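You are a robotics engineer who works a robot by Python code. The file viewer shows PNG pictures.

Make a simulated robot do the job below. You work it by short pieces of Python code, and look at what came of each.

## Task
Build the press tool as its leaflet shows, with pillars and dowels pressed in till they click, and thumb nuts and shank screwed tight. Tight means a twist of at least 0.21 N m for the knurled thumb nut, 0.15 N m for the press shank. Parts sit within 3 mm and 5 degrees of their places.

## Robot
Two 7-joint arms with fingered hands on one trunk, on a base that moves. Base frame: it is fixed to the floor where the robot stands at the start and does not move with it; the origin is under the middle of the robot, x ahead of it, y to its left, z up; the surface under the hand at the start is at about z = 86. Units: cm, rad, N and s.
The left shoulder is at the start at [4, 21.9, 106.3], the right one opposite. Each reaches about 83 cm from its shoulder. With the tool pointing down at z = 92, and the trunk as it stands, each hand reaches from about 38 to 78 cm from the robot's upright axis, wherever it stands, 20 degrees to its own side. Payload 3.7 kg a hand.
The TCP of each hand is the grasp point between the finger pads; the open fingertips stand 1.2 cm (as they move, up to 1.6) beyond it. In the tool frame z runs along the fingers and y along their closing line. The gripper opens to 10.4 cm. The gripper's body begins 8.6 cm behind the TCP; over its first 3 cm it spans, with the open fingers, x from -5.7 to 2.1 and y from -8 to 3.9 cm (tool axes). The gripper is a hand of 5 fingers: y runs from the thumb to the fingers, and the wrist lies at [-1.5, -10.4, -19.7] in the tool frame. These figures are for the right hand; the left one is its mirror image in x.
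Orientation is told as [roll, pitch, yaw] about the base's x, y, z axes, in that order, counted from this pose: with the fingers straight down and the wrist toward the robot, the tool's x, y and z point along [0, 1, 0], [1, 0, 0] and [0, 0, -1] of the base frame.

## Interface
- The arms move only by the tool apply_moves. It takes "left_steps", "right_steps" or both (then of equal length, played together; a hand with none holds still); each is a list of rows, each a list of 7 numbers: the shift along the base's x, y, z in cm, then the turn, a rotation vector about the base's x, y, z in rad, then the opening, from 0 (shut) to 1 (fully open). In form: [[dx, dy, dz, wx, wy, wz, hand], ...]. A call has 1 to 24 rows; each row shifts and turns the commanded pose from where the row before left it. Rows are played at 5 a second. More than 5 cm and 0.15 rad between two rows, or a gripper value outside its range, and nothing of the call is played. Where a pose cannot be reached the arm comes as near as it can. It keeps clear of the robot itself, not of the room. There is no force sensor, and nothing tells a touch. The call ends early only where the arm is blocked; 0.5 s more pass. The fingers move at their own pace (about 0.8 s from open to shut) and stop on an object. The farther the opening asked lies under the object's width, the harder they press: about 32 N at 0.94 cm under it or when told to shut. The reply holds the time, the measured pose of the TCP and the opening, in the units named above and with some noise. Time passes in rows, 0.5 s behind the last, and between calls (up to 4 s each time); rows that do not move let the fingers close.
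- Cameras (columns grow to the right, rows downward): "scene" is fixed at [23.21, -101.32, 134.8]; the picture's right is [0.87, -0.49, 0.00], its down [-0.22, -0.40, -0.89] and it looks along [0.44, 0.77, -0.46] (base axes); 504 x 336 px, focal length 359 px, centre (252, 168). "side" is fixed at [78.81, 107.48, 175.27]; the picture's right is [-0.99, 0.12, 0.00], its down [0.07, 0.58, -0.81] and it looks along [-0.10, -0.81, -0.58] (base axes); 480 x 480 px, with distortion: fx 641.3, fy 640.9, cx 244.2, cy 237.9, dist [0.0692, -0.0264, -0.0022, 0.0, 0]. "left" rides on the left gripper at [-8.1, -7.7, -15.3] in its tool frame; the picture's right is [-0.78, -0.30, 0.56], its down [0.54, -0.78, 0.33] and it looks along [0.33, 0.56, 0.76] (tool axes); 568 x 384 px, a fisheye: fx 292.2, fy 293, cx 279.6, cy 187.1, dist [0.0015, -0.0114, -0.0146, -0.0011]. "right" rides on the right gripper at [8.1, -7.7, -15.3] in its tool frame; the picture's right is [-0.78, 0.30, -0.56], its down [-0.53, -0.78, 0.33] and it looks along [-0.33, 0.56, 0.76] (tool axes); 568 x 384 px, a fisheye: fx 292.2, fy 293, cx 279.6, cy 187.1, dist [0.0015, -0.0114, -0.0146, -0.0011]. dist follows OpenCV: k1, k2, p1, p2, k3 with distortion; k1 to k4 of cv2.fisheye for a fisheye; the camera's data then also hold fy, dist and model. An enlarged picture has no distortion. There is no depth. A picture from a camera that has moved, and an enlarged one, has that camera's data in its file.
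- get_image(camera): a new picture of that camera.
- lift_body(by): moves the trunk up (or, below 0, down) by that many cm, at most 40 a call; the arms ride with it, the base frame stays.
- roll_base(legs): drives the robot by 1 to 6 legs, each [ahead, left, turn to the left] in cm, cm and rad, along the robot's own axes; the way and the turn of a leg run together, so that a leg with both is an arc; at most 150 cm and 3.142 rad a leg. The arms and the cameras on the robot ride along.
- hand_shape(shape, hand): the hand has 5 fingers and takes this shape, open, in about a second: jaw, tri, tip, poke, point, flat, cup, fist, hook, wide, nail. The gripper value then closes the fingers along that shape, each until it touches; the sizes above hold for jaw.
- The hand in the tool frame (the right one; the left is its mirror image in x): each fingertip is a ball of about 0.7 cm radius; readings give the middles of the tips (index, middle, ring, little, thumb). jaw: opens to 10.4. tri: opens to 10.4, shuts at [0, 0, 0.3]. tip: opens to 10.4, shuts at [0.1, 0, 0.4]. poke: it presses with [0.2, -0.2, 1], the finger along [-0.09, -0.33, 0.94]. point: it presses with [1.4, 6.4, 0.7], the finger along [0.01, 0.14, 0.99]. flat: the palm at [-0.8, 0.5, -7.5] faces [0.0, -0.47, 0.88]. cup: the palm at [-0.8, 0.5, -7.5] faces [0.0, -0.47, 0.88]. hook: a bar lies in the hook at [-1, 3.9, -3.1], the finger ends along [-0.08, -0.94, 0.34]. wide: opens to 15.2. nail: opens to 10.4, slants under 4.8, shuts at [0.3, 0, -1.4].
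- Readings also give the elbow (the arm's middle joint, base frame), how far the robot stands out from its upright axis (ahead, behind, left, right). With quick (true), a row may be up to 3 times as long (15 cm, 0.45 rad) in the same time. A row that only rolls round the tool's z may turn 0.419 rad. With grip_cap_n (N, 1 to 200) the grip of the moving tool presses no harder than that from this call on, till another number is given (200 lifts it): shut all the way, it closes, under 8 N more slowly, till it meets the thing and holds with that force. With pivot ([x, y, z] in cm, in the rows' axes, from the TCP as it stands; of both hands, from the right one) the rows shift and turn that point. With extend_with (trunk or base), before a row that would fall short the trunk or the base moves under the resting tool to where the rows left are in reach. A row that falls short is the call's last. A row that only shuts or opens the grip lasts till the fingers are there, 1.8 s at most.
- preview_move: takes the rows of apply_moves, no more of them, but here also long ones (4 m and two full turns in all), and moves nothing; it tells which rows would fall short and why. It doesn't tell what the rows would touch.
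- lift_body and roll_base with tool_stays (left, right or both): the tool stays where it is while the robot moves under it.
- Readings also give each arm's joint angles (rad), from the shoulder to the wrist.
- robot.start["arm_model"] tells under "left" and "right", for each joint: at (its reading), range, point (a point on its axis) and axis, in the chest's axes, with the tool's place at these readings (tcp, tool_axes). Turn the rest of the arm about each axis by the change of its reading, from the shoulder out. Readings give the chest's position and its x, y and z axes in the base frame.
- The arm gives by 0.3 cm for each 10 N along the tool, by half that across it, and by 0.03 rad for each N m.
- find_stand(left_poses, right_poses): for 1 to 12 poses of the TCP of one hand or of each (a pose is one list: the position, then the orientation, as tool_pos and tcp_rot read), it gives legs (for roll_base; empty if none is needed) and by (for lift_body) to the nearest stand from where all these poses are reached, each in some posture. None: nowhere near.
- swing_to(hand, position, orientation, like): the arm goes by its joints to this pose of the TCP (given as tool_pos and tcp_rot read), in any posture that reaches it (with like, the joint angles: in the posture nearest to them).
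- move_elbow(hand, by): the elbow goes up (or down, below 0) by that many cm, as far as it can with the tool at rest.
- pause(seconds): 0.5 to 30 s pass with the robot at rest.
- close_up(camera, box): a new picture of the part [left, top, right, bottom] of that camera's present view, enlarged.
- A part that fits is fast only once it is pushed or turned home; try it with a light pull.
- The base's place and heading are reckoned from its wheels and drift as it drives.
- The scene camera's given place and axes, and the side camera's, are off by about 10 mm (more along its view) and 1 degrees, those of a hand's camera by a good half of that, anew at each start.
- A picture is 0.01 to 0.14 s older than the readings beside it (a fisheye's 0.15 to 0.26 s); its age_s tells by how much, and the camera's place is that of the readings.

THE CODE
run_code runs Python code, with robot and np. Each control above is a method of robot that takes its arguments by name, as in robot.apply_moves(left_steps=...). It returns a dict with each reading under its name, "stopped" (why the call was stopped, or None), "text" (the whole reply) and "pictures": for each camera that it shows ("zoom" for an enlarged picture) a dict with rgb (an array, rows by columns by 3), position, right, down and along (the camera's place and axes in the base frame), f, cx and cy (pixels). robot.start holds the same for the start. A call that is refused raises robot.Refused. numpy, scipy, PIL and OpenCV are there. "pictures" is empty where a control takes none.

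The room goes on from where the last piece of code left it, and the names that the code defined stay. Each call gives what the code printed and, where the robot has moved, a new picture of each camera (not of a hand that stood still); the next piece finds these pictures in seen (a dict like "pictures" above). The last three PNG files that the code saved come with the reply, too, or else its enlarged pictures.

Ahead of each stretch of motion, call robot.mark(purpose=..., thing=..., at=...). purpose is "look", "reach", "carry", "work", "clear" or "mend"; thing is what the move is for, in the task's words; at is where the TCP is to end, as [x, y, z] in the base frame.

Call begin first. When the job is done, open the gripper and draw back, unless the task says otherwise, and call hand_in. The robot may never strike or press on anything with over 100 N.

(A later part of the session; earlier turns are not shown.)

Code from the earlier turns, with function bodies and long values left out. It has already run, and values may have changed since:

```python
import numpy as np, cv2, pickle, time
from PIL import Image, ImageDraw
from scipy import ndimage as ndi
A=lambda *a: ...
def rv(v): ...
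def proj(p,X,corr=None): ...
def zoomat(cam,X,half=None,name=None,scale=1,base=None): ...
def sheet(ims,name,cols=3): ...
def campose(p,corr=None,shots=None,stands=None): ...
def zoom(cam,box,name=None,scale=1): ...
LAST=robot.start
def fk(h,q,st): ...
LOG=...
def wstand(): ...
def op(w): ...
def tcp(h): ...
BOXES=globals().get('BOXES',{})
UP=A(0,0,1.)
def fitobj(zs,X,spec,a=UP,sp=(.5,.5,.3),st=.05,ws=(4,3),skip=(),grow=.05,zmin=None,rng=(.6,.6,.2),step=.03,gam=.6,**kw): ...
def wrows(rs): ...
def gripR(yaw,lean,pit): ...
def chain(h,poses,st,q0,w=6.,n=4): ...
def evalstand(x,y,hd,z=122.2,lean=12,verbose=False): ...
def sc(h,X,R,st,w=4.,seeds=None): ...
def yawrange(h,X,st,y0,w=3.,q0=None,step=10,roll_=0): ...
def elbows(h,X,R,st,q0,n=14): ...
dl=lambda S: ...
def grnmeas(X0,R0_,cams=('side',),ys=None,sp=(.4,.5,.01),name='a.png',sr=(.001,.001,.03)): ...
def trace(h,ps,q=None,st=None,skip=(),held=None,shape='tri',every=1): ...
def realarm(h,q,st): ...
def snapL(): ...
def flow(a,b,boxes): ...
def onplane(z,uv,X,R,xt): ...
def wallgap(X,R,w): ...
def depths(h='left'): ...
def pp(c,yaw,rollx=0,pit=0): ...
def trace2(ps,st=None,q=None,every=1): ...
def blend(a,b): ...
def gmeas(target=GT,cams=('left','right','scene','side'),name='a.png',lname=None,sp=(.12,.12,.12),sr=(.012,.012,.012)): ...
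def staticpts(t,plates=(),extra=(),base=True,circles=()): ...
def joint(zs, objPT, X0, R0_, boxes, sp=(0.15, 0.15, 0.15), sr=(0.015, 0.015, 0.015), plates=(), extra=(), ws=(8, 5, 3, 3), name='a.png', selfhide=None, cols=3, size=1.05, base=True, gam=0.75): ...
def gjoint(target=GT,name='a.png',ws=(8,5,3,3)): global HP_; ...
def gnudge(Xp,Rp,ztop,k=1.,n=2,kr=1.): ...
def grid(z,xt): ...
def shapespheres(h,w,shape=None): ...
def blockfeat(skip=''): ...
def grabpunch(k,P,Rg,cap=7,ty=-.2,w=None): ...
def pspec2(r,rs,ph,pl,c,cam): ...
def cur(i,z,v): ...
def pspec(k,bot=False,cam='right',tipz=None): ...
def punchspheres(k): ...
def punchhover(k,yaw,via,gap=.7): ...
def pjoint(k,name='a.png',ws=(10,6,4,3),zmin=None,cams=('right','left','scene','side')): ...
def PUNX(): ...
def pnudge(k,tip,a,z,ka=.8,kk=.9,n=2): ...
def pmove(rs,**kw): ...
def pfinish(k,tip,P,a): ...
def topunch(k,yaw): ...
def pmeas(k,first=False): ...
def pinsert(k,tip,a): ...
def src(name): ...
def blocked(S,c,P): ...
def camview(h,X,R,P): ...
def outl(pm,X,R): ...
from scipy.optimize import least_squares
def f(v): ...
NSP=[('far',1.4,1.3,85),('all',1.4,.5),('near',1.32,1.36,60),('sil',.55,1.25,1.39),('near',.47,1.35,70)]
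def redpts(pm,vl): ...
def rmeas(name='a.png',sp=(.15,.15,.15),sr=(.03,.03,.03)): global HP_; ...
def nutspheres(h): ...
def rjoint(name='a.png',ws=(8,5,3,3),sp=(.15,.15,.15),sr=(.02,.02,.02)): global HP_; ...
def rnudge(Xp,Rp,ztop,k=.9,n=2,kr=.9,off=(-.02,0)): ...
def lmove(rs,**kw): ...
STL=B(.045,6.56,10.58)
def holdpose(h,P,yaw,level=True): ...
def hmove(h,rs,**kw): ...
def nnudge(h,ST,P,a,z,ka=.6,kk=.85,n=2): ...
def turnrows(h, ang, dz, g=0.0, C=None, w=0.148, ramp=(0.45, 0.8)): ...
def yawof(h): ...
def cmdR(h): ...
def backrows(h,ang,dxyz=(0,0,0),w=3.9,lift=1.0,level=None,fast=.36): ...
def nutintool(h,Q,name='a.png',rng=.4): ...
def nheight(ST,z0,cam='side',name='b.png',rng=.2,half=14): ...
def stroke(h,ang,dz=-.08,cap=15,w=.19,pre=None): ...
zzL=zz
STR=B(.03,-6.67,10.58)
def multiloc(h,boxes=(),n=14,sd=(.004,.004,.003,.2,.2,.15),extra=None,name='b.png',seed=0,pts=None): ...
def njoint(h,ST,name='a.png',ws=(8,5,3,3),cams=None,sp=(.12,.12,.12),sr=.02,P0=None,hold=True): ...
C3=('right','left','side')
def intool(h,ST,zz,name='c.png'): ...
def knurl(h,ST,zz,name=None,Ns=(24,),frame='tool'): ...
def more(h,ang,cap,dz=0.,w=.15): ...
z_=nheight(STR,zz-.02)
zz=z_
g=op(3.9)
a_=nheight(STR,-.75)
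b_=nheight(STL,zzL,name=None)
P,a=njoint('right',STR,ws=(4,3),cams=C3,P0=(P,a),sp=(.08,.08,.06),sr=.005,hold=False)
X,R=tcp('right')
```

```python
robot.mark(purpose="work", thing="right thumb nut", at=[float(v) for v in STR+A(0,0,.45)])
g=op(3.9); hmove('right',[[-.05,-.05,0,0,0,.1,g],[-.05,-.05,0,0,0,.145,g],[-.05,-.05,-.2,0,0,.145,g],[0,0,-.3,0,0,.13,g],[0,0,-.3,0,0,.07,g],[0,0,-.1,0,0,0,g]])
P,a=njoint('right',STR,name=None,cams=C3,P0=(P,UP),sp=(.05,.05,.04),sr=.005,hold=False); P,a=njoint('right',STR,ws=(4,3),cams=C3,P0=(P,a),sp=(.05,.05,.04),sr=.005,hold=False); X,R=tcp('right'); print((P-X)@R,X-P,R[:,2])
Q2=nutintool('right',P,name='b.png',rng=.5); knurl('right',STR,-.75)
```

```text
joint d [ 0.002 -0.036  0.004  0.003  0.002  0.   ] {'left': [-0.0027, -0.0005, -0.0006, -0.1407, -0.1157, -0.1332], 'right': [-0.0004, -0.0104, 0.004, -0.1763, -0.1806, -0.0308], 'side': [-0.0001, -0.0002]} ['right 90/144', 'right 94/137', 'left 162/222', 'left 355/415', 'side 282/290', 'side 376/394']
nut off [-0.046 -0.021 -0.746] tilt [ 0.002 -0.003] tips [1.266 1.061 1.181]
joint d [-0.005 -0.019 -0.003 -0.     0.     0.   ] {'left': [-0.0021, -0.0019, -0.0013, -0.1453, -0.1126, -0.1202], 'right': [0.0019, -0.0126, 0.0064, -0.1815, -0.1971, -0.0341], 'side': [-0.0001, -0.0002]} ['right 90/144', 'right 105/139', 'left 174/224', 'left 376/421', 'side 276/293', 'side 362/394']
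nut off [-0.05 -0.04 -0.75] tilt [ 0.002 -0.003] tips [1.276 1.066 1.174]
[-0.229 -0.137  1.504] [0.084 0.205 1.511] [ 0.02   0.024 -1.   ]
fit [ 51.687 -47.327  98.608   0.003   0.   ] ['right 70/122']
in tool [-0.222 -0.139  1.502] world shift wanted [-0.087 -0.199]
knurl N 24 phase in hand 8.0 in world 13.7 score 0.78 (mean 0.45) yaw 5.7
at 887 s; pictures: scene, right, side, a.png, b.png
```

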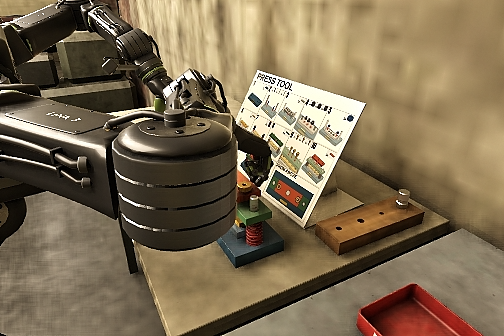

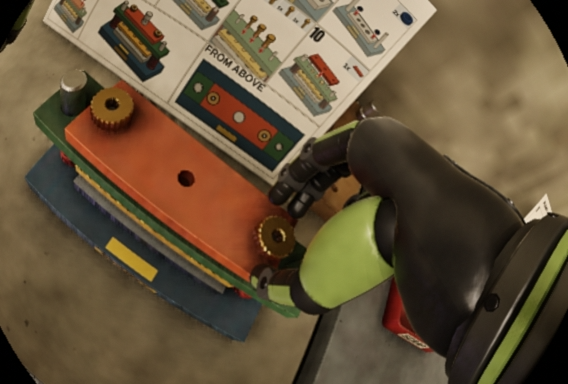

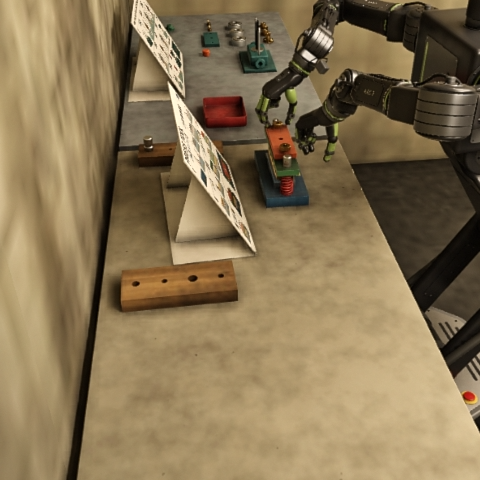

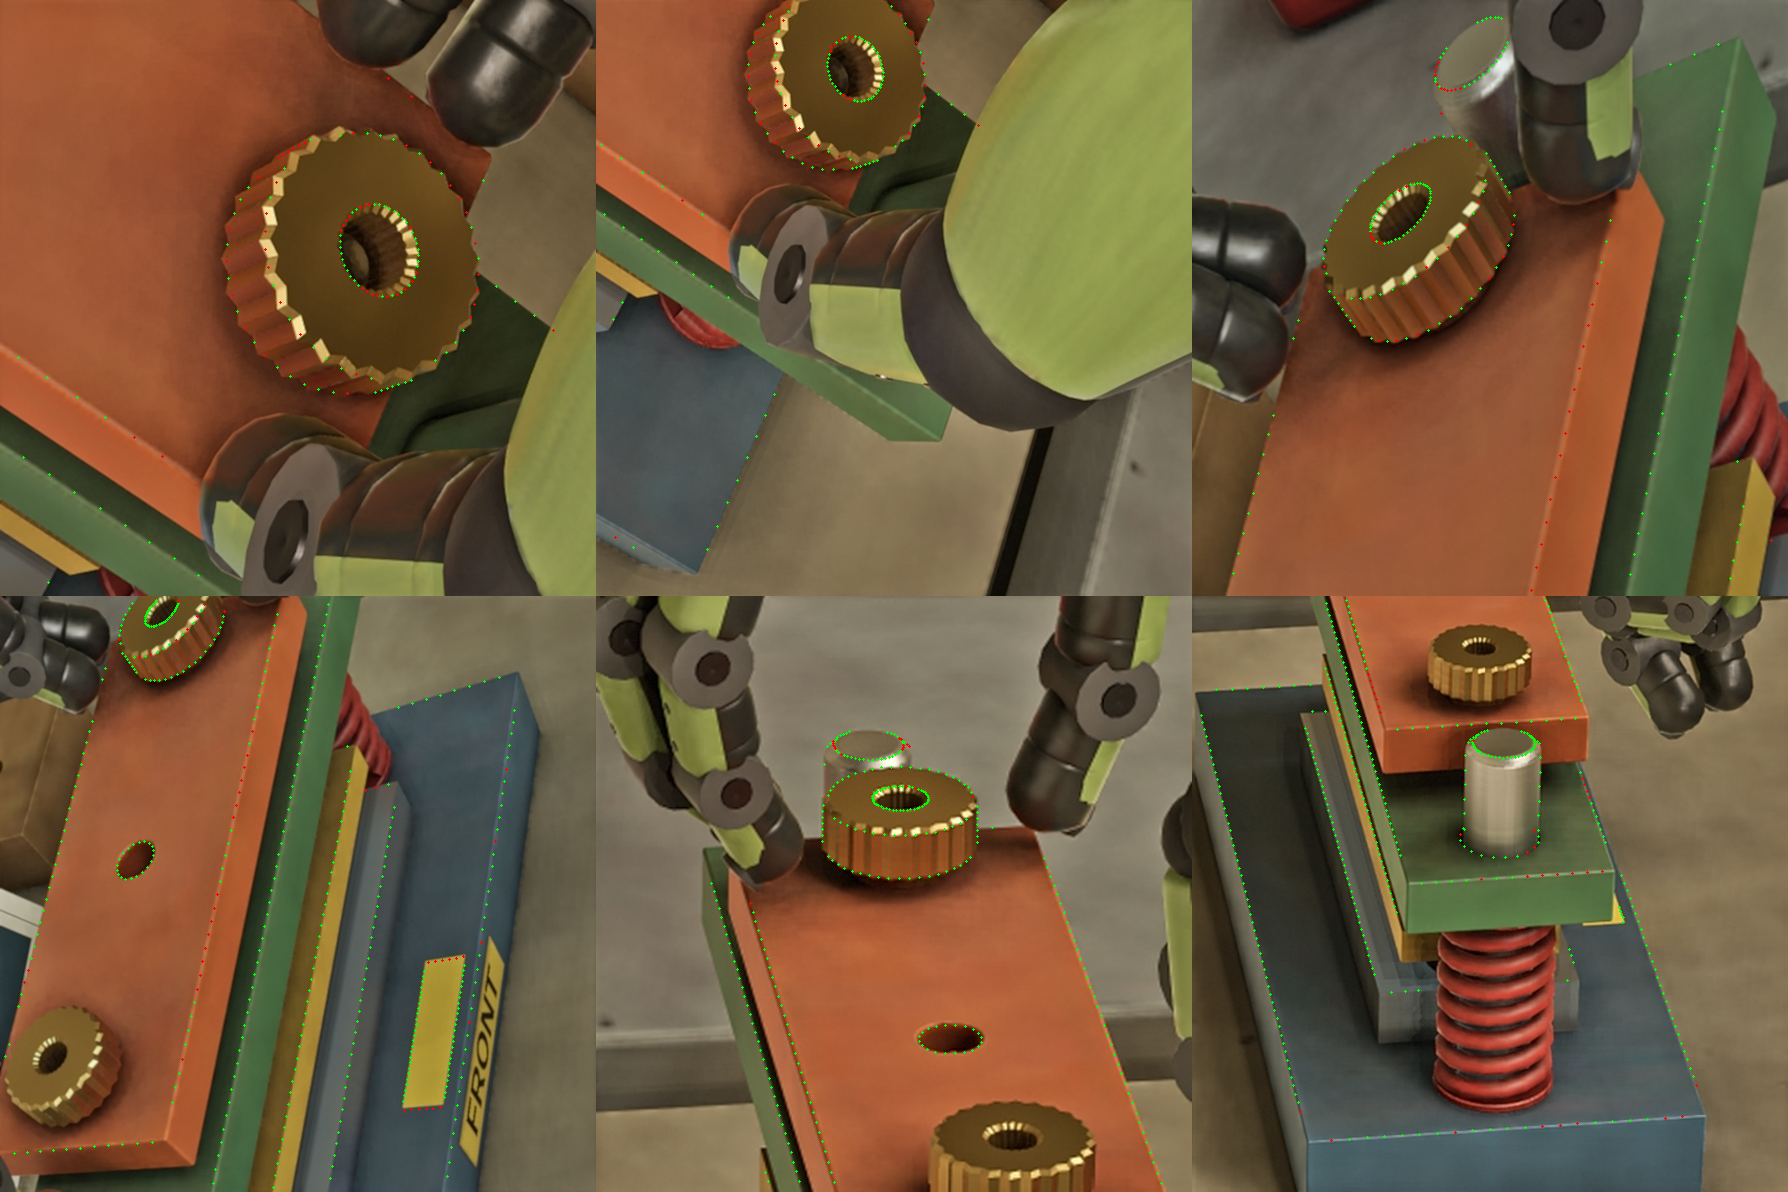

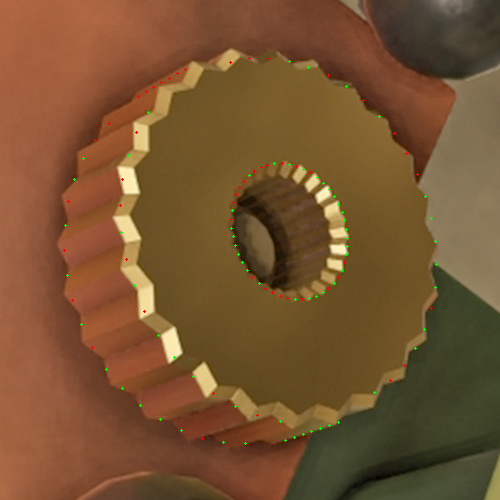

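```python
hmove('right',[[0.01,-.1,-.16,-.008,.007,0,g],[0.01,-.1,-.16,-.008,.007,0,g],[0,0,0,0,0,0,g],[0,0,0,0,0,0,0]],grip_cap_n=20)
print([LAST['right_fingertips'][i] for i in(0,1,4)])
P,a=njoint('right',STR,name=None,cams=C3,P0=(P,UP),sp=(.05,.05,.04),sr=.005,hold=False); X,R=tcp('right'); print((P-X)@R,X-P,R[:,2]); knurl('right',STR,-.75)
if (X-P)[2]<1.36:
    more('right',-np.radians(30),20); z_=nheight(STR,-.7); b_=nheight(STL,zzL,name=None); print('R-L',z_-b_); knurl('right',STR,-.75,name='a.png')
```

```text
[[0.92, 1.62, 0.46], [-0.9, 1.47, 0.39], [-0.05, -1.92, 0.26]]
joint d [-0.016  0.028  0.006 -0.     0.     0.   ] {'left': [-0.0009, 0.0013, -0.0007, -0.1221, -0.1267, -0.0846], 'right': [-0.0002, -0.0165, 0.0035, -0.2154, -0.1754, -0.156], 'side': [-0.0001, -0.0002]} ['right 81/127', 'right 97/131', 'left 139/191', 'left 332/419', 'side 255/281', 'side 367/394']
nut off [-0.067 -0.012 -0.743] tilt [0. 0.] tips [0.774 0.838 0.933]
[ 0.076 -0.053  1.214] [ 0.047 -0.074  1.214] [ 0.011  0.003 -1.   ]
knurl N 24 phase in hand 9.0 in world 14.5 score 0.64 (mean 0.44) yaw 5.5
end yaw -24.8 [0.003, 0.006, -0.445] tips [[0.92, 1.59, 0.36], [-0.92, 1.27, 0.31], [-0.48, -1.8, 0.26]]
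nut z -0.710 side -0.043 tilt [0.001 0.001] good 107
nut z -0.651 side -0.004 tilt [ 0.001 -0.001] good 110
R-L -0.05859355021676271
knurl N 24 phase in hand 7.5 in world 12.7 score 0.81 (mean 0.46) yaw -24.8
at 892 s; pictures: scene, right, side, b.png, a.png
```

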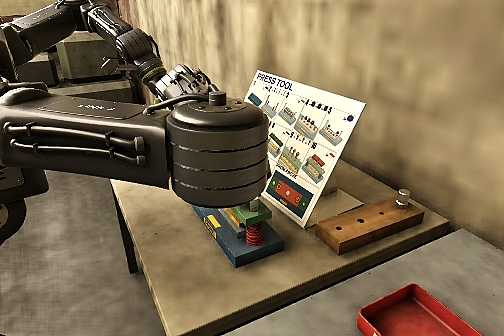

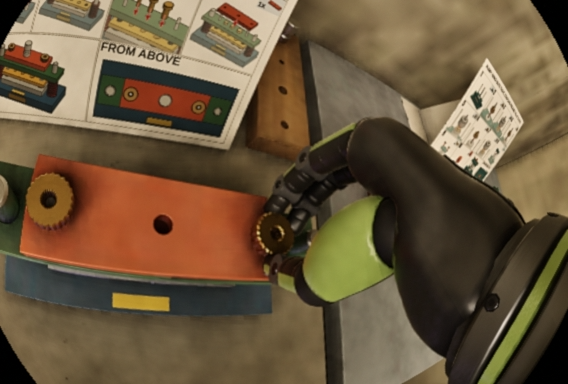

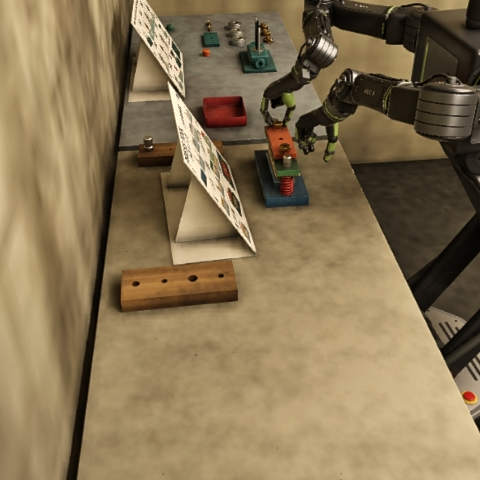

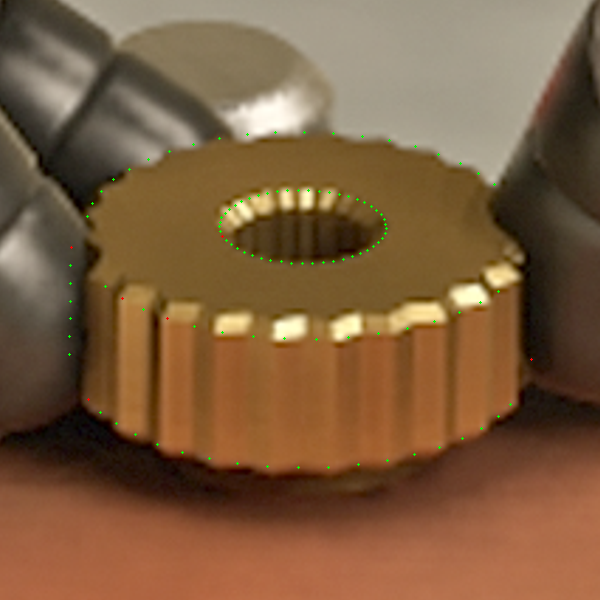

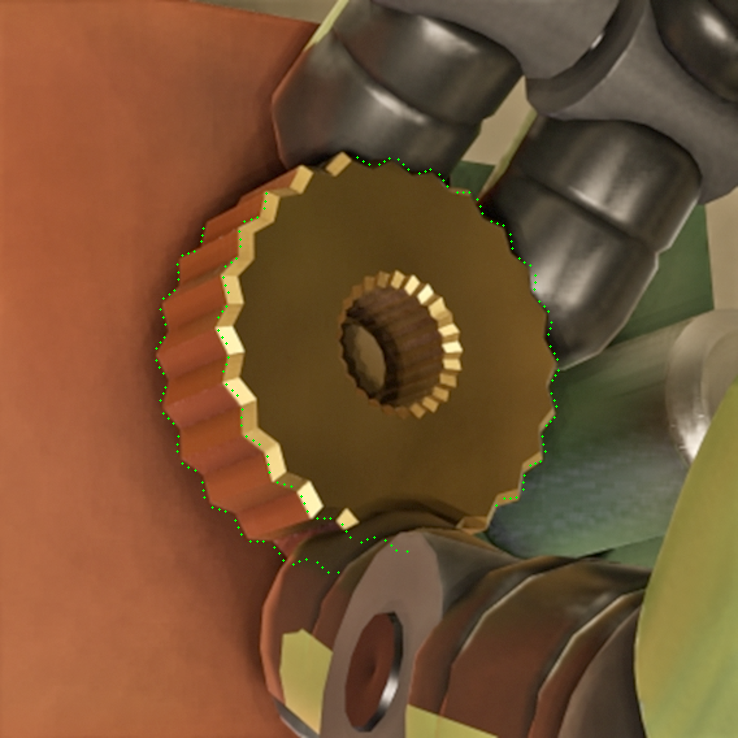

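```python
Y=A([l['left_tcp_rot'] for l in LOG[-30:] if 'left_tcp_rot' in l]); print(Y.std(0),len(Y)); Y=A([l['left_joint angles'] for l in LOG[-30:] if 'left_tcp_rot' in l]); print(Y.std(0))
for l in LOG[-5:]: print(l['t'],l['right_tool_pos'],l['right_tcp_rot'],l['right_joint angles'])
BOXZ=[[110,10,230,130],[190,0,310,120],[430,40,550,160],[250,20,330,110],[10,0,130,120],[280,270,390,380],[60,270,170,380]]
def snap(h,boxes): return [zoom(h,b) for b in boxes]
SN1=snap('right',BOXZ); sheet([Image.fromarray(z['rgb']).resize((460,460)) for z in SN1],'a.png',4)
r_=robot.get_image(camera='right'); print([k for k in r_ if k!='pictures'], r_.get('right_tcp_rot'))
```

```text
[0. 0. 0.] 30
[0.003 0.001 0.002 0.002 0.006 0.002 0.004]
887.2 [51.94, -47.25, 100.31] [0.021, -0.009, 0.085] [1.56, 1.157, -1.62, 2.344, 0.909, -1.278, 1.276]
889.5 [51.75, -47.48, 100.02] [0.004, 0.007, 0.084] [1.56, 1.15, -1.623, 2.339, 0.915, -1.295, 1.265]
890.0 [51.74, -47.49, 100.01] [0.004, 0.007, 0.084] [1.56, 1.15, -1.625, 2.339, 0.915, -1.295, 1.265]
891.6 [51.93, -47.58, 99.79] [0.003, 0.003, -0.446] [1.559, 0.946, -1.621, 2.311, 0.906, -1.712, 1.838]
892.1 [51.93, -47.59, 99.78] [0.003, 0.006, -0.445] [1.559, 0.946, -1.62, 2.311, 0.908, -1.714, 1.836]
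['stopped', 'text', 'taken'] None
at 892 s; pictures: a.png
```

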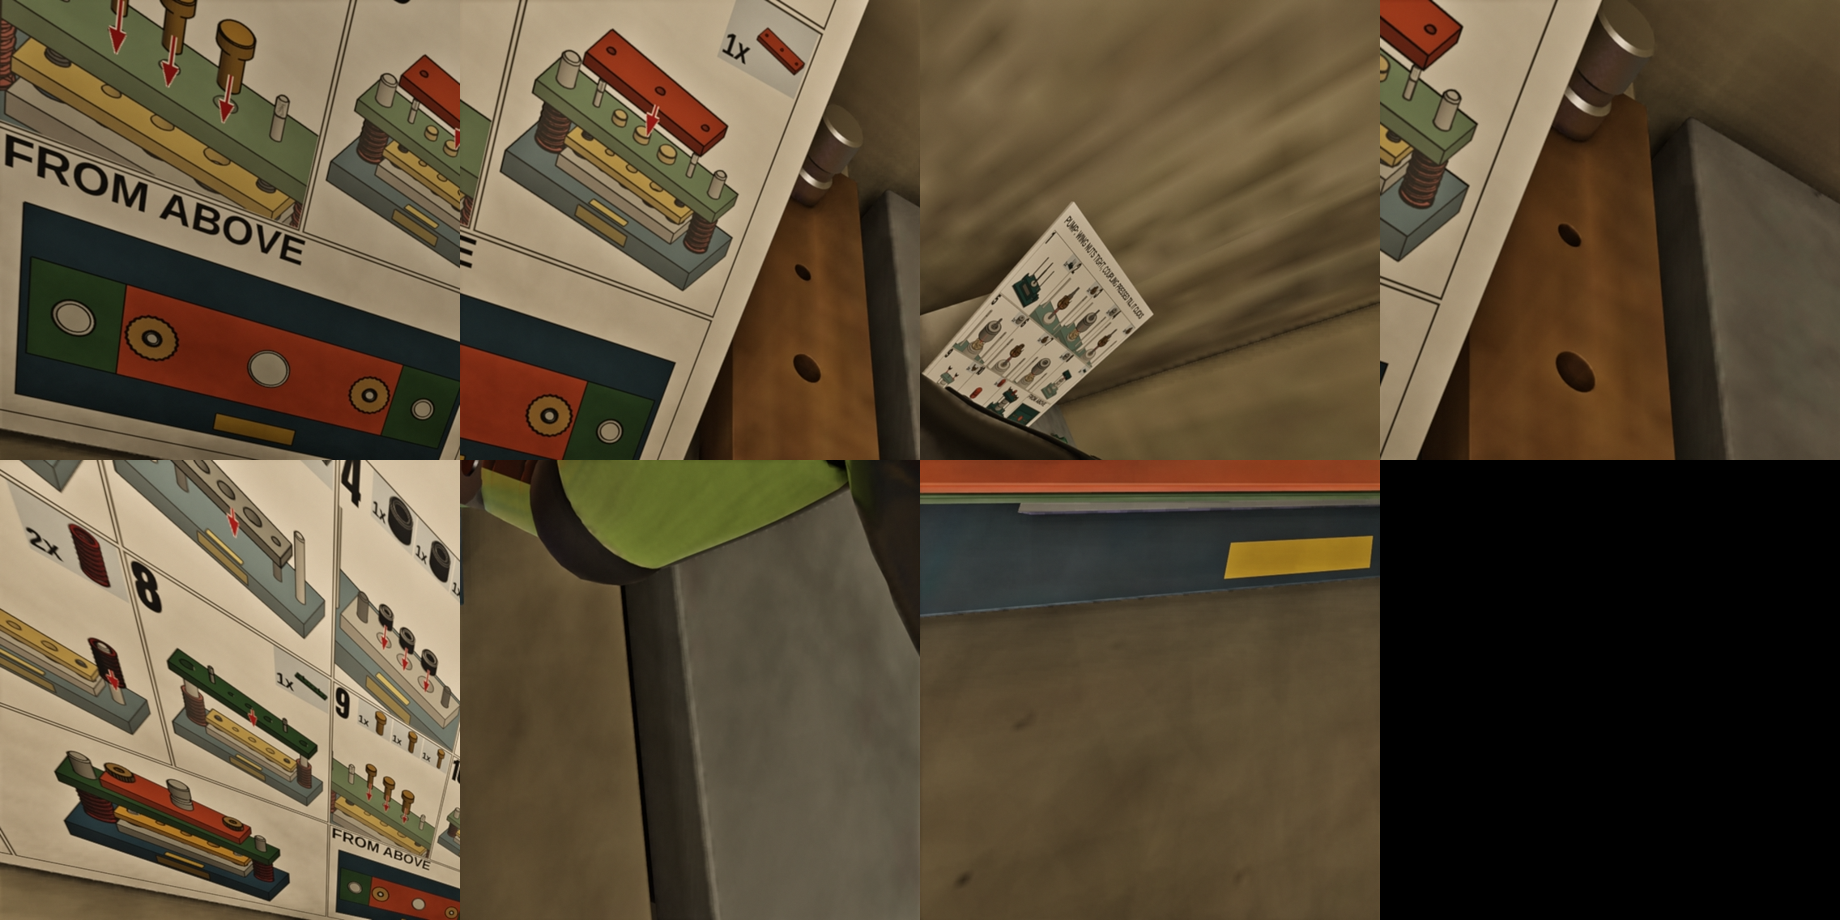

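```python
b4=dict(LAST); hmove('right',[[0,0,0,0,0,0,op(3.9)]])
for l in LOG[-3:]: print(l['t'],l['right_tool_pos'],l['right_tcp_rot'],l['right_joint angles'],l['right_fingertips'][4])
SN2=snap('right',BOXZ)
import cv2
LP=A([(62.8,-8.1,86.7),(64.9,-49.5,86.7),(77.7,-7.2,112.6)]); LN=np.cross(LP[1]-LP[0],LP[2]-LP[0]); LN/=np.linalg.norm(LN)
def motion(S1,S2,h,planes):
    # small motion of the hand between two sets of zooms; planes[i] = (point, normal) or None
    Js=[];bs=[]
    for z1,z2,pl_ in zip(S1,S2,planes):
        if pl_ is None: continue
        g1,g2=[cv2.cvtColor(z['rgb'],cv2.COLOR_RGB2GRAY) for z in(z1,z2)]; g2=np.clip((g2-g2.mean())*g1.std()/g2.std()+g1.mean(),0,255).astype(np.uint8)
        p=cv2.goodFeaturesToTrack(g1,120,.05,12); p2,ok,_=cv2.calcOpticalFlowPyrLK(g1,g2,p,None,winSize=(25,25),maxLevel=3); p=p[ok[:,0]>0,0]; p2=p2[ok[:,0]>0,0]
        Rc,t=campose(z1); d=np.c_[(p-A(z1['cx'],z1['cy']))/z1['f'],np.ones(len(p))]@Rc.T; s=((pl_[0]-t)@pl_[1])/(d@pl_[1]); Pw=t+d*s[:,None]; m=(s>0)&(pl_[2](Pw) if len(pl_)>2 else True); Pw=Pw[m]; p=p[m]; p2=p2[m]; X=tcp(h)[0]
        def pr(v): q=((Pw-X-v[3:])@rv(v[:3])+X-t)@Rc; return q[:,:2]/q[:,2:]*z1['f']+A(z1['cx'],z1['cy'])
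        J=np.stack([(pr(e*1e-4)-pr(-e*1e-4))/2e-4 for e in np.eye(6)],-1); Js.append(J.reshape(-1,6)); bs.append((p2-p).ravel()); print(len(p),np.median(p2-p,0))
    J=np.vstack(Js); b=np.concatenate(bs); s=least_squares(lambda v:J@v-b,np.zeros(6),loss='cauchy',f_scale=.3); r=J@s.x-b; m=np.abs(r)<1; C=np.linalg.inv(J[m].T@J[m])*r[m].var()
    print('rot',np.round(s.x[:3],4),'shift',np.round(s.x[3:],3),'sd',np.round(np.sqrt(np.diag(C)),4),'rms %.2f'%r[m].std()); return s.x
onleaf=(LP[0],LN,lambda P:(P[:,1]>-49)&(P[:,2]>87))
v=motion(SN1,SN2,'right',[onleaf,onleaf,None,(A(0,0,89.2),UP,lambda P:(P[:,1]<-52)&(P[:,1]>-61)&(P[:,0]<86)),onleaf,None,(A(0,0,88.78),UP,lambda P:P[:,0]>46.3)])
knurl('right',STR,-.75)
```

```text
892.1 [51.93, -47.59, 99.78] [0.003, 0.006, -0.445] [1.559, 0.946, -1.62, 2.311, 0.908, -1.714, 1.836] [-0.48, -1.8, 0.26]
894.1 [52.05, -47.39, 99.86] [0.007, 0.005, -0.445] [1.559, 0.946, -1.62, 2.309, 0.906, -1.709, 1.838] [-0.07, -2.76, 0.37]
894.6 [52.05, -47.41, 99.81] [0.008, 0.008, -0.443] [1.557, 0.946, -1.62, 2.309, 0.908, -1.709, 1.838] [-0.07, -2.76, 0.37]
120 [9.445 8.259]
104 [8.42  7.737]
10 [11.171  9.765]
120 [4.712 5.036]
3 [8.663 2.936]
rot [0.004 0.    0.001] shift [0.112 0.192 0.004] sd [0.    0.    0.    0.001 0.001 0.001] rms 0.07
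knurl N 24 phase in hand 8.0 in world 13.3 score 0.85 (mean 0.48) yaw -24.7
at 895 s; pictures: scene, right, side, 3877_zoom.png, 3878_zoom.png, 3881_zoom.png
```

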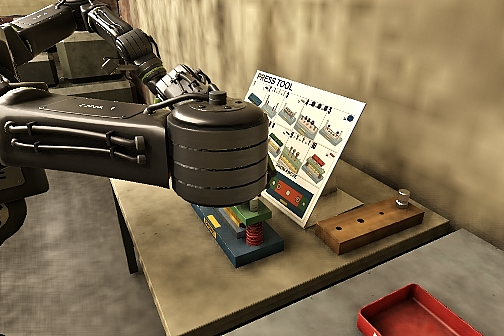

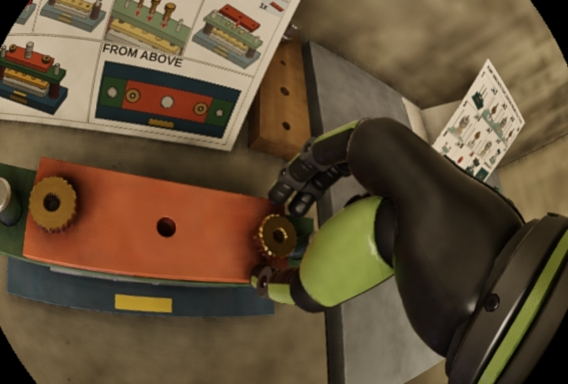

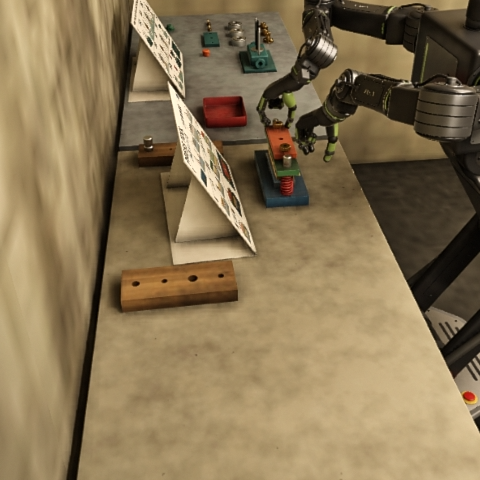

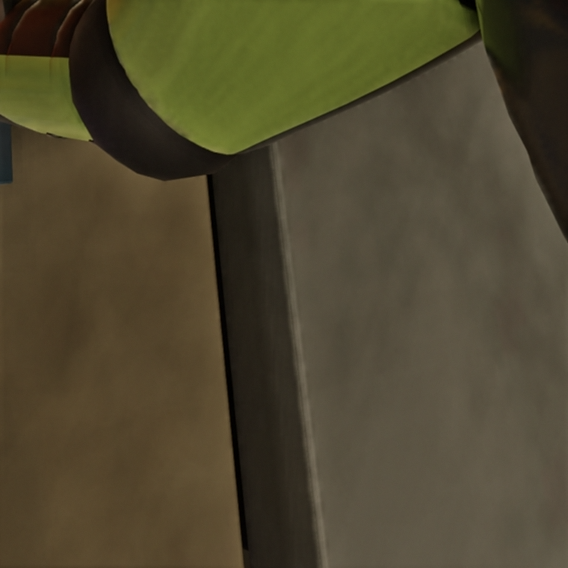

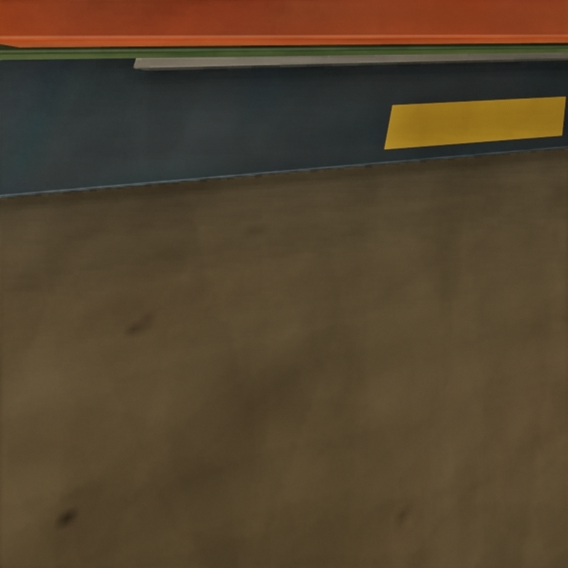

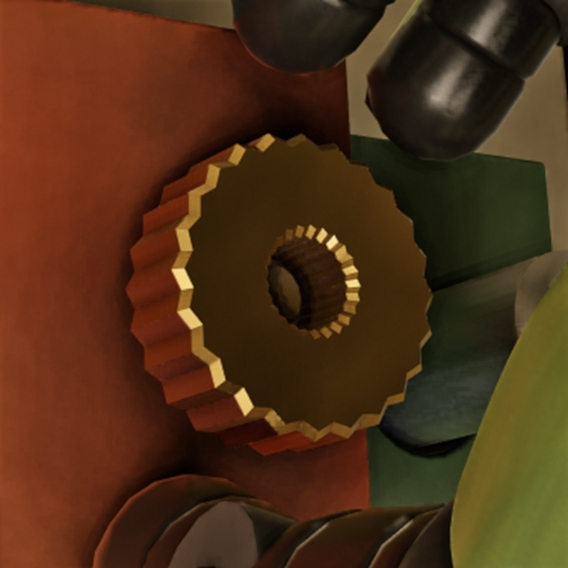

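```python
np.set_printoptions(precision=4,suppress=True,linewidth=160)
q=A(LAST['right_joint angles']); x,R,Pj,Ax=fk('right',q,wstand())
for i in range(7): print(i+1,'point in tool',(Pj[i]-x)@R,'axis in tool',Ax[i]@R)
J=np.array([np.r_[np.cross(Ax[i],x-Pj[i]),Ax[i]] for i in range(7)]).T
dx=np.r_[v[3:],v[:3]]; print(dx); print('min-norm dq',np.linalg.pinv(J)@dx); from scipy.linalg import null_space; print('null',null_space(J).T)
Jt=np.r_[R.T@J[:3]/100,R.T@J[3:]]; print('joint torque per unit tool wrench (N, Nm)'); print(Jt.T)
print(robot.start['text'][:1500])
```

```text
1 point in tool [-12.267  -36.632  -21.2547] axis in tool [-0.876   0.4823 -0.0088]
2 point in tool [-18.2676 -33.3286 -21.3141] axis in tool [-0.0133 -0.006   0.9999]
3 point in tool [-22.3433 -24.732  -21.3199] axis in tool [-0.4285  0.9036 -0.0003]
4 point in tool [-30.0541  -3.809  -21.1929] axis in tool [ 0.0576  0.0271 -0.998 ]
5 point in tool [-20.5289  -4.6356 -20.6676] axis in tool [ 0.9553 -0.2918  0.0473]
6 point in tool [ -1.5121 -10.4422 -19.7263] axis in tool [ 0.2641  0.7703 -0.5805]
7 point in tool [ -1.5077  -7.1282 -15.3318] axis in tool [-0.      0.6019  0.7986]
[0.1115 0.1917 0.0039 0.0038 0.0002 0.0012]
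min-norm dq [-0.0005 -0.0048  0.0015 -0.0048  0.0014  0.0031  0.0006]
null [[ 0.6037 -0.0174 -0.6805 -0.0001  0.1654  0.2988  0.2355]]
joint torque per unit tool wrench (N, Nm)
[[ 0.1057  0.1851 -0.38   -0.876   0.4823 -0.0088]
 [-0.3345  0.1855 -0.0034 -0.0133 -0.006   0.9999]
 [ 0.1927  0.0913 -0.3079 -0.4285  0.9036 -0.0003]
 [ 0.0437 -0.3121 -0.0059  0.0576  0.0271 -0.998 ]
 [-0.0625 -0.1877  0.1042  0.9553 -0.2918  0.0473]
 [ 0.2126 -0.0609  0.0159  0.2641  0.7703 -0.5805]
 [ 0.0354  0.012  -0.0091 -0.      0.6019  0.7986]]
t: 0.0
left_tool_pos: [42.76, 1.53, 119.39]
left_tcp_rot: [-0.001, 0.002, 0.001]
left_grip_width: 10.37
left_shape: jaw
left_fingertips: [[-0.61, 5.77, 0.31], [1.11, 5.94, 0.38], [2.88, 5.89, 0.03], [4.32, 5.63, -1.9], [0.0, -5.94, 0.17]]
left_joint angles: [2.096, 0.232, -1.093, 1.515, 1.415, -2.011, 1.222]
left_elbow: [30.54, 27.53, 122.84]
right_tool_pos: [32.91, -34.01, 117.52]
right_tcp_rot: [0.002, 0.003, 0.0]
right_grip_width: 10.36
right_shape: jaw
right_fingertips: [[0.65, 5.82, 0.29], [-1.12, 5.87, 0.38], [-2.82, 5.88, 0.02], [-4.29, 5.64, -1.96], [0.11, -5.89, 0.2]]
right_joint angles: [2.227, 1.232, -1.11, 1.915, 1.744, -2.011, 0.723]
right_elbow: [13.05, -51.05, 114.54]
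trunk travel left (down, up): [-30.0, 17.1]
robot x, y, heading: [-0.12, 0.24, -0.003]
stands out: [50.2, 39.9, 34.5, 58.6]
chest position: [0.02, -0.09, 106.23]
chest axes: [[1.0, 0.0, -0.0009], [0.0, 1.0, 0.0016], [0.0009, -0.0016, 1.0]]
at 895 s; pictures: none, as the robot has not moved
```

```python
def teeth(ST,zz,name=None):
    # angle of the knurl from the fixed side camera
    z=zoomat('side',ST+A(0,0,zz+.6),14); Q,a,ims=fitobj([z],ST+A(0,0,zz),NSP,sp=(.08,.03,.3),st=.005,rng=(.15,.03,.2),skip=tuple(BOXES),verbose=False)
    t=campose(z)[1]; a0=np.arctan2(*(t-Q)[1::-1]); an=a0+np.radians(np.arange(-45,45,.25)); g=z['rgb'].astype(float).mean(2); o=0
    for zt in(.7,.8,.9,1.,1.1):
        U=proj(z,Q+np.stack([1.35*np.cos(an),1.35*np.sin(an),0*an+zt],1)); o=o+ndi.map_coordinates(g,[U[:,1],U[:,0]],order=1)
    o2=0
    for zt in(1.33,1.36,1.39):
        U=proj(z,Q+np.stack([1.32*np.cos(an),1.32*np.sin(an),0*an+zt],1)); o2=o2+ndi.map_coordinates(g,[U[:,1],U[:,0]],order=1)
    w=np.hanning(len(an)); ph=[np.degrees(np.angle((((s-s.mean())*w)*np.exp(24j*an)).sum()))/24%15 for s in(o,o2)]
    print('teeth %.2f %.2f'%tuple(ph),'z %.3f'%(Q-ST)[2]); return z
z1=teeth(STR,-.7)
g=op(3.9); hmove('right',[[0,0,0,0,0,.08,g],[0,0,0,0,0,.12,g],[0,0,0,0,0,.06,g],[0,0,0,0,0,0,g],[0,0,0,0,0,0,0]],grip_cap_n=40)
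print([LAST['right_fingertips'][i] for i in(0,1,4)],LAST['right_tool_pos'],LAST['right_tcp_rot']); z2=teeth(STR,-.7)
ft=LAST['right_fingertips']
if ft[4][1]<-1.5 and ft[4][2]>.1:
    hmove('right',[[0,0,0,0,0,-.1,0],[0,0,0,0,0,-.148,0],[0,0,0,0,0,-.148,0],[0,0,0,0,0,-.05,0]],grip_cap_n=40)
    for l in LOG[-2:]: print(l['t'],l['right_tool_pos'],l['right_tcp_rot'],[l['right_fingertips'][i] for i in(0,1,4)])
    z3=teeth(STR,-.7); knurl('right',STR,-.75,name='a.png'); sheet([z1,z2,z3],'b.png',3)
```

```text
teeth 10.86 1.75 z -0.700
[[0.88, 2.31, 0.35], [-0.93, 1.29, 0.26], [0.0, -1.98, 0.29]] [51.9, -47.47, 99.81] [0.006, 0.003, -0.18]
teeth 13.64 1.85 z -0.688
898.5 [51.46, -47.96, 99.88] [0.001, 0.004, -0.629] [[0.87, 1.85, 0.23], [-0.85, 0.09, -0.07], [-0.53, -1.15, -0.02]]
899.0 [51.47, -47.99, 99.88] [-0.002, 0.006, -0.632] [[0.87, 1.85, 0.23], [-0.85, 0.09, -0.07], [-0.37, -1.22, -0.03]]
teeth 12.84 1.80 z -0.670
knurl N 24 phase in hand 4.5 in world 14.0 score 0.81 (mean 0.47) yaw -35.5
at 899 s; pictures: scene, right, side, a.png, b.png
```

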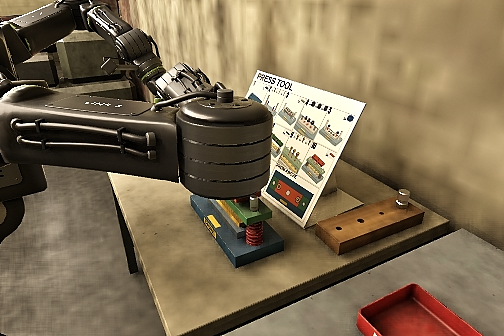

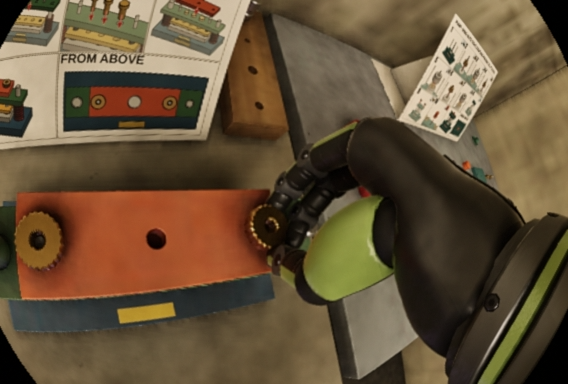

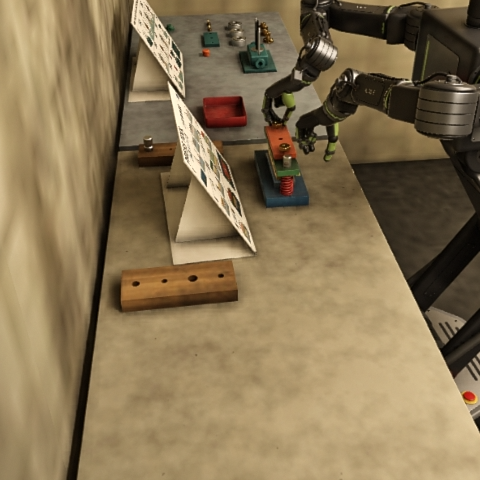

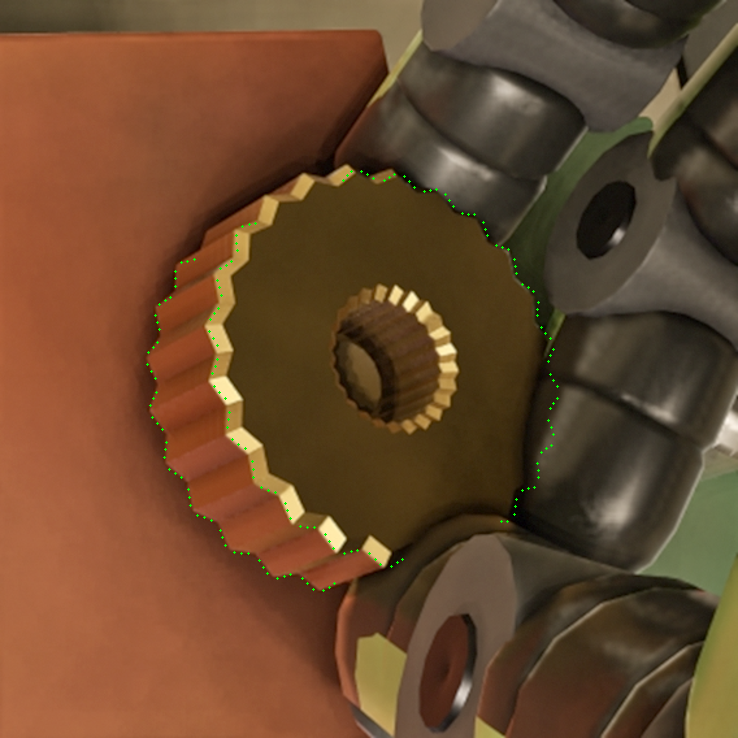

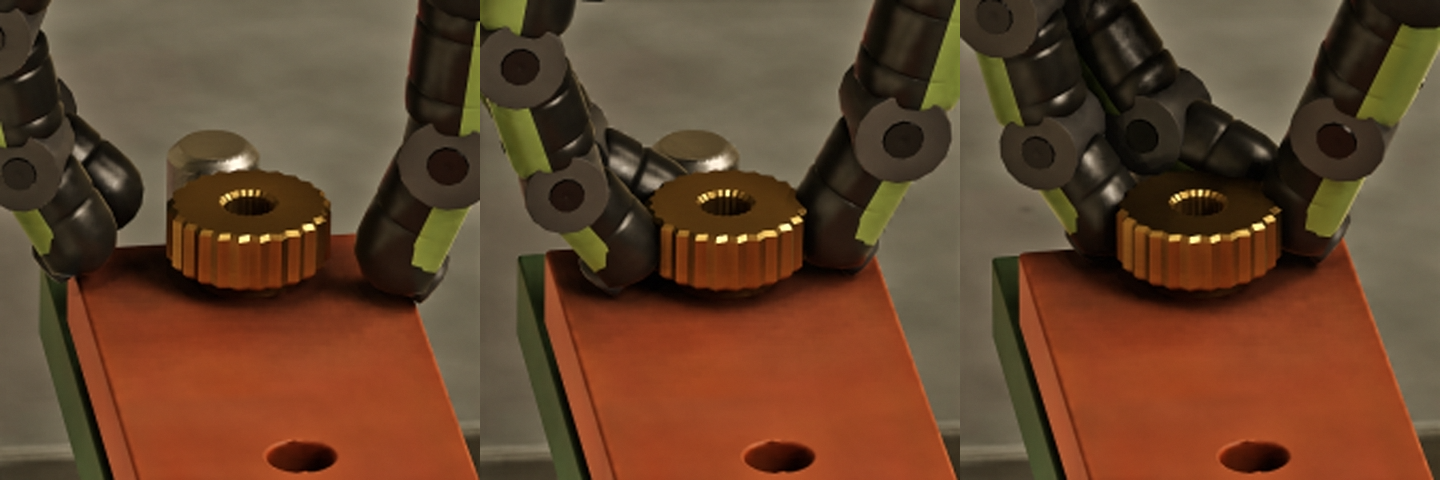

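```python
robot.mark(purpose="clear", thing="right thumb nut", at=[float(v) for v in STR+A(0,0,2.2)])
g=op(3.9); hmove('right',[[0,0,0,0,0,0,g],[0,0,.5,0,0,0,g],[0,0,.8,0,0,0,g],[0,0,.5,0,0,0,g]])
for l in LOG[-2:]: print(l['t'],l['right_tool_pos'],l['right_tcp_rot'],[l['right_fingertips'][i] for i in(0,1,4)])
teeth(STR,-.7); a_=nheight(STR,-.7); b_=nheight(STL,zzL,name=None); print('R-L',a_-b_)
P,a=njoint('right',STR,name=None,cams=('left','side'),P0=(STR+A(0,0,-.75),UP),sp=(.08,.08,.06),sr=.005,hold=False); P,a=njoint('right',STR,ws=(4,3),cams=('left','side'),P0=(P,a),sp=(.08,.08,.06),sr=.005,hold=False)
```

```text
901.6 [51.86, -47.57, 101.68] [0.004, 0.004, -0.626] [[0.95, 2.6, 0.39], [-0.95, 2.57, 0.43], [-0.05, -2.81, 0.34]]
902.1 [51.89, -47.57, 101.68] [0.004, 0.004, -0.628] [[0.95, 2.6, 0.39], [-0.95, 2.57, 0.43], [-0.05, -2.81, 0.34]]
teeth 11.75 1.76 z -0.721
nut z -0.722 side -0.013 tilt [ 0.002 -0.005] good 118
nut z -0.656 side -0.006 tilt [-0.    -0.001] good 109
R-L -0.06542055078138576
joint d [-0.0426 -0.0364 -0.0234  0.0033  0.0004  0.    ] {'left': [-0.0003, -0.0055, 0.0001, -0.2188, -0.1395, -0.1864], 'side': [-0.0002, -0.0002]} ['left 136/168', 'left 376/415', 'side 289/303', 'side 375/394']
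nut off [-0.0418 -0.0372 -0.7734] tilt [ 0.0004 -0.0033] tips [2.3317 2.2707 2.3073]
joint d [ 0.0003 -0.002   0.0025  0.0007  0.0004 -0.    ] {'left': [0.0, -0.0061, 0.0004, -0.219, -0.1587, -0.1864], 'side': [-0.0001, -0.0001]} ['left 133/164', 'left 371/412', 'side 290/303', 'side 369/394']
nut off [-0.0415 -0.0392 -0.7709] tilt [ 0.0008 -0.0039] tips [2.3309 2.2704 2.3029]
at 902 s; pictures: scene, right, side, b.png, a.png
```

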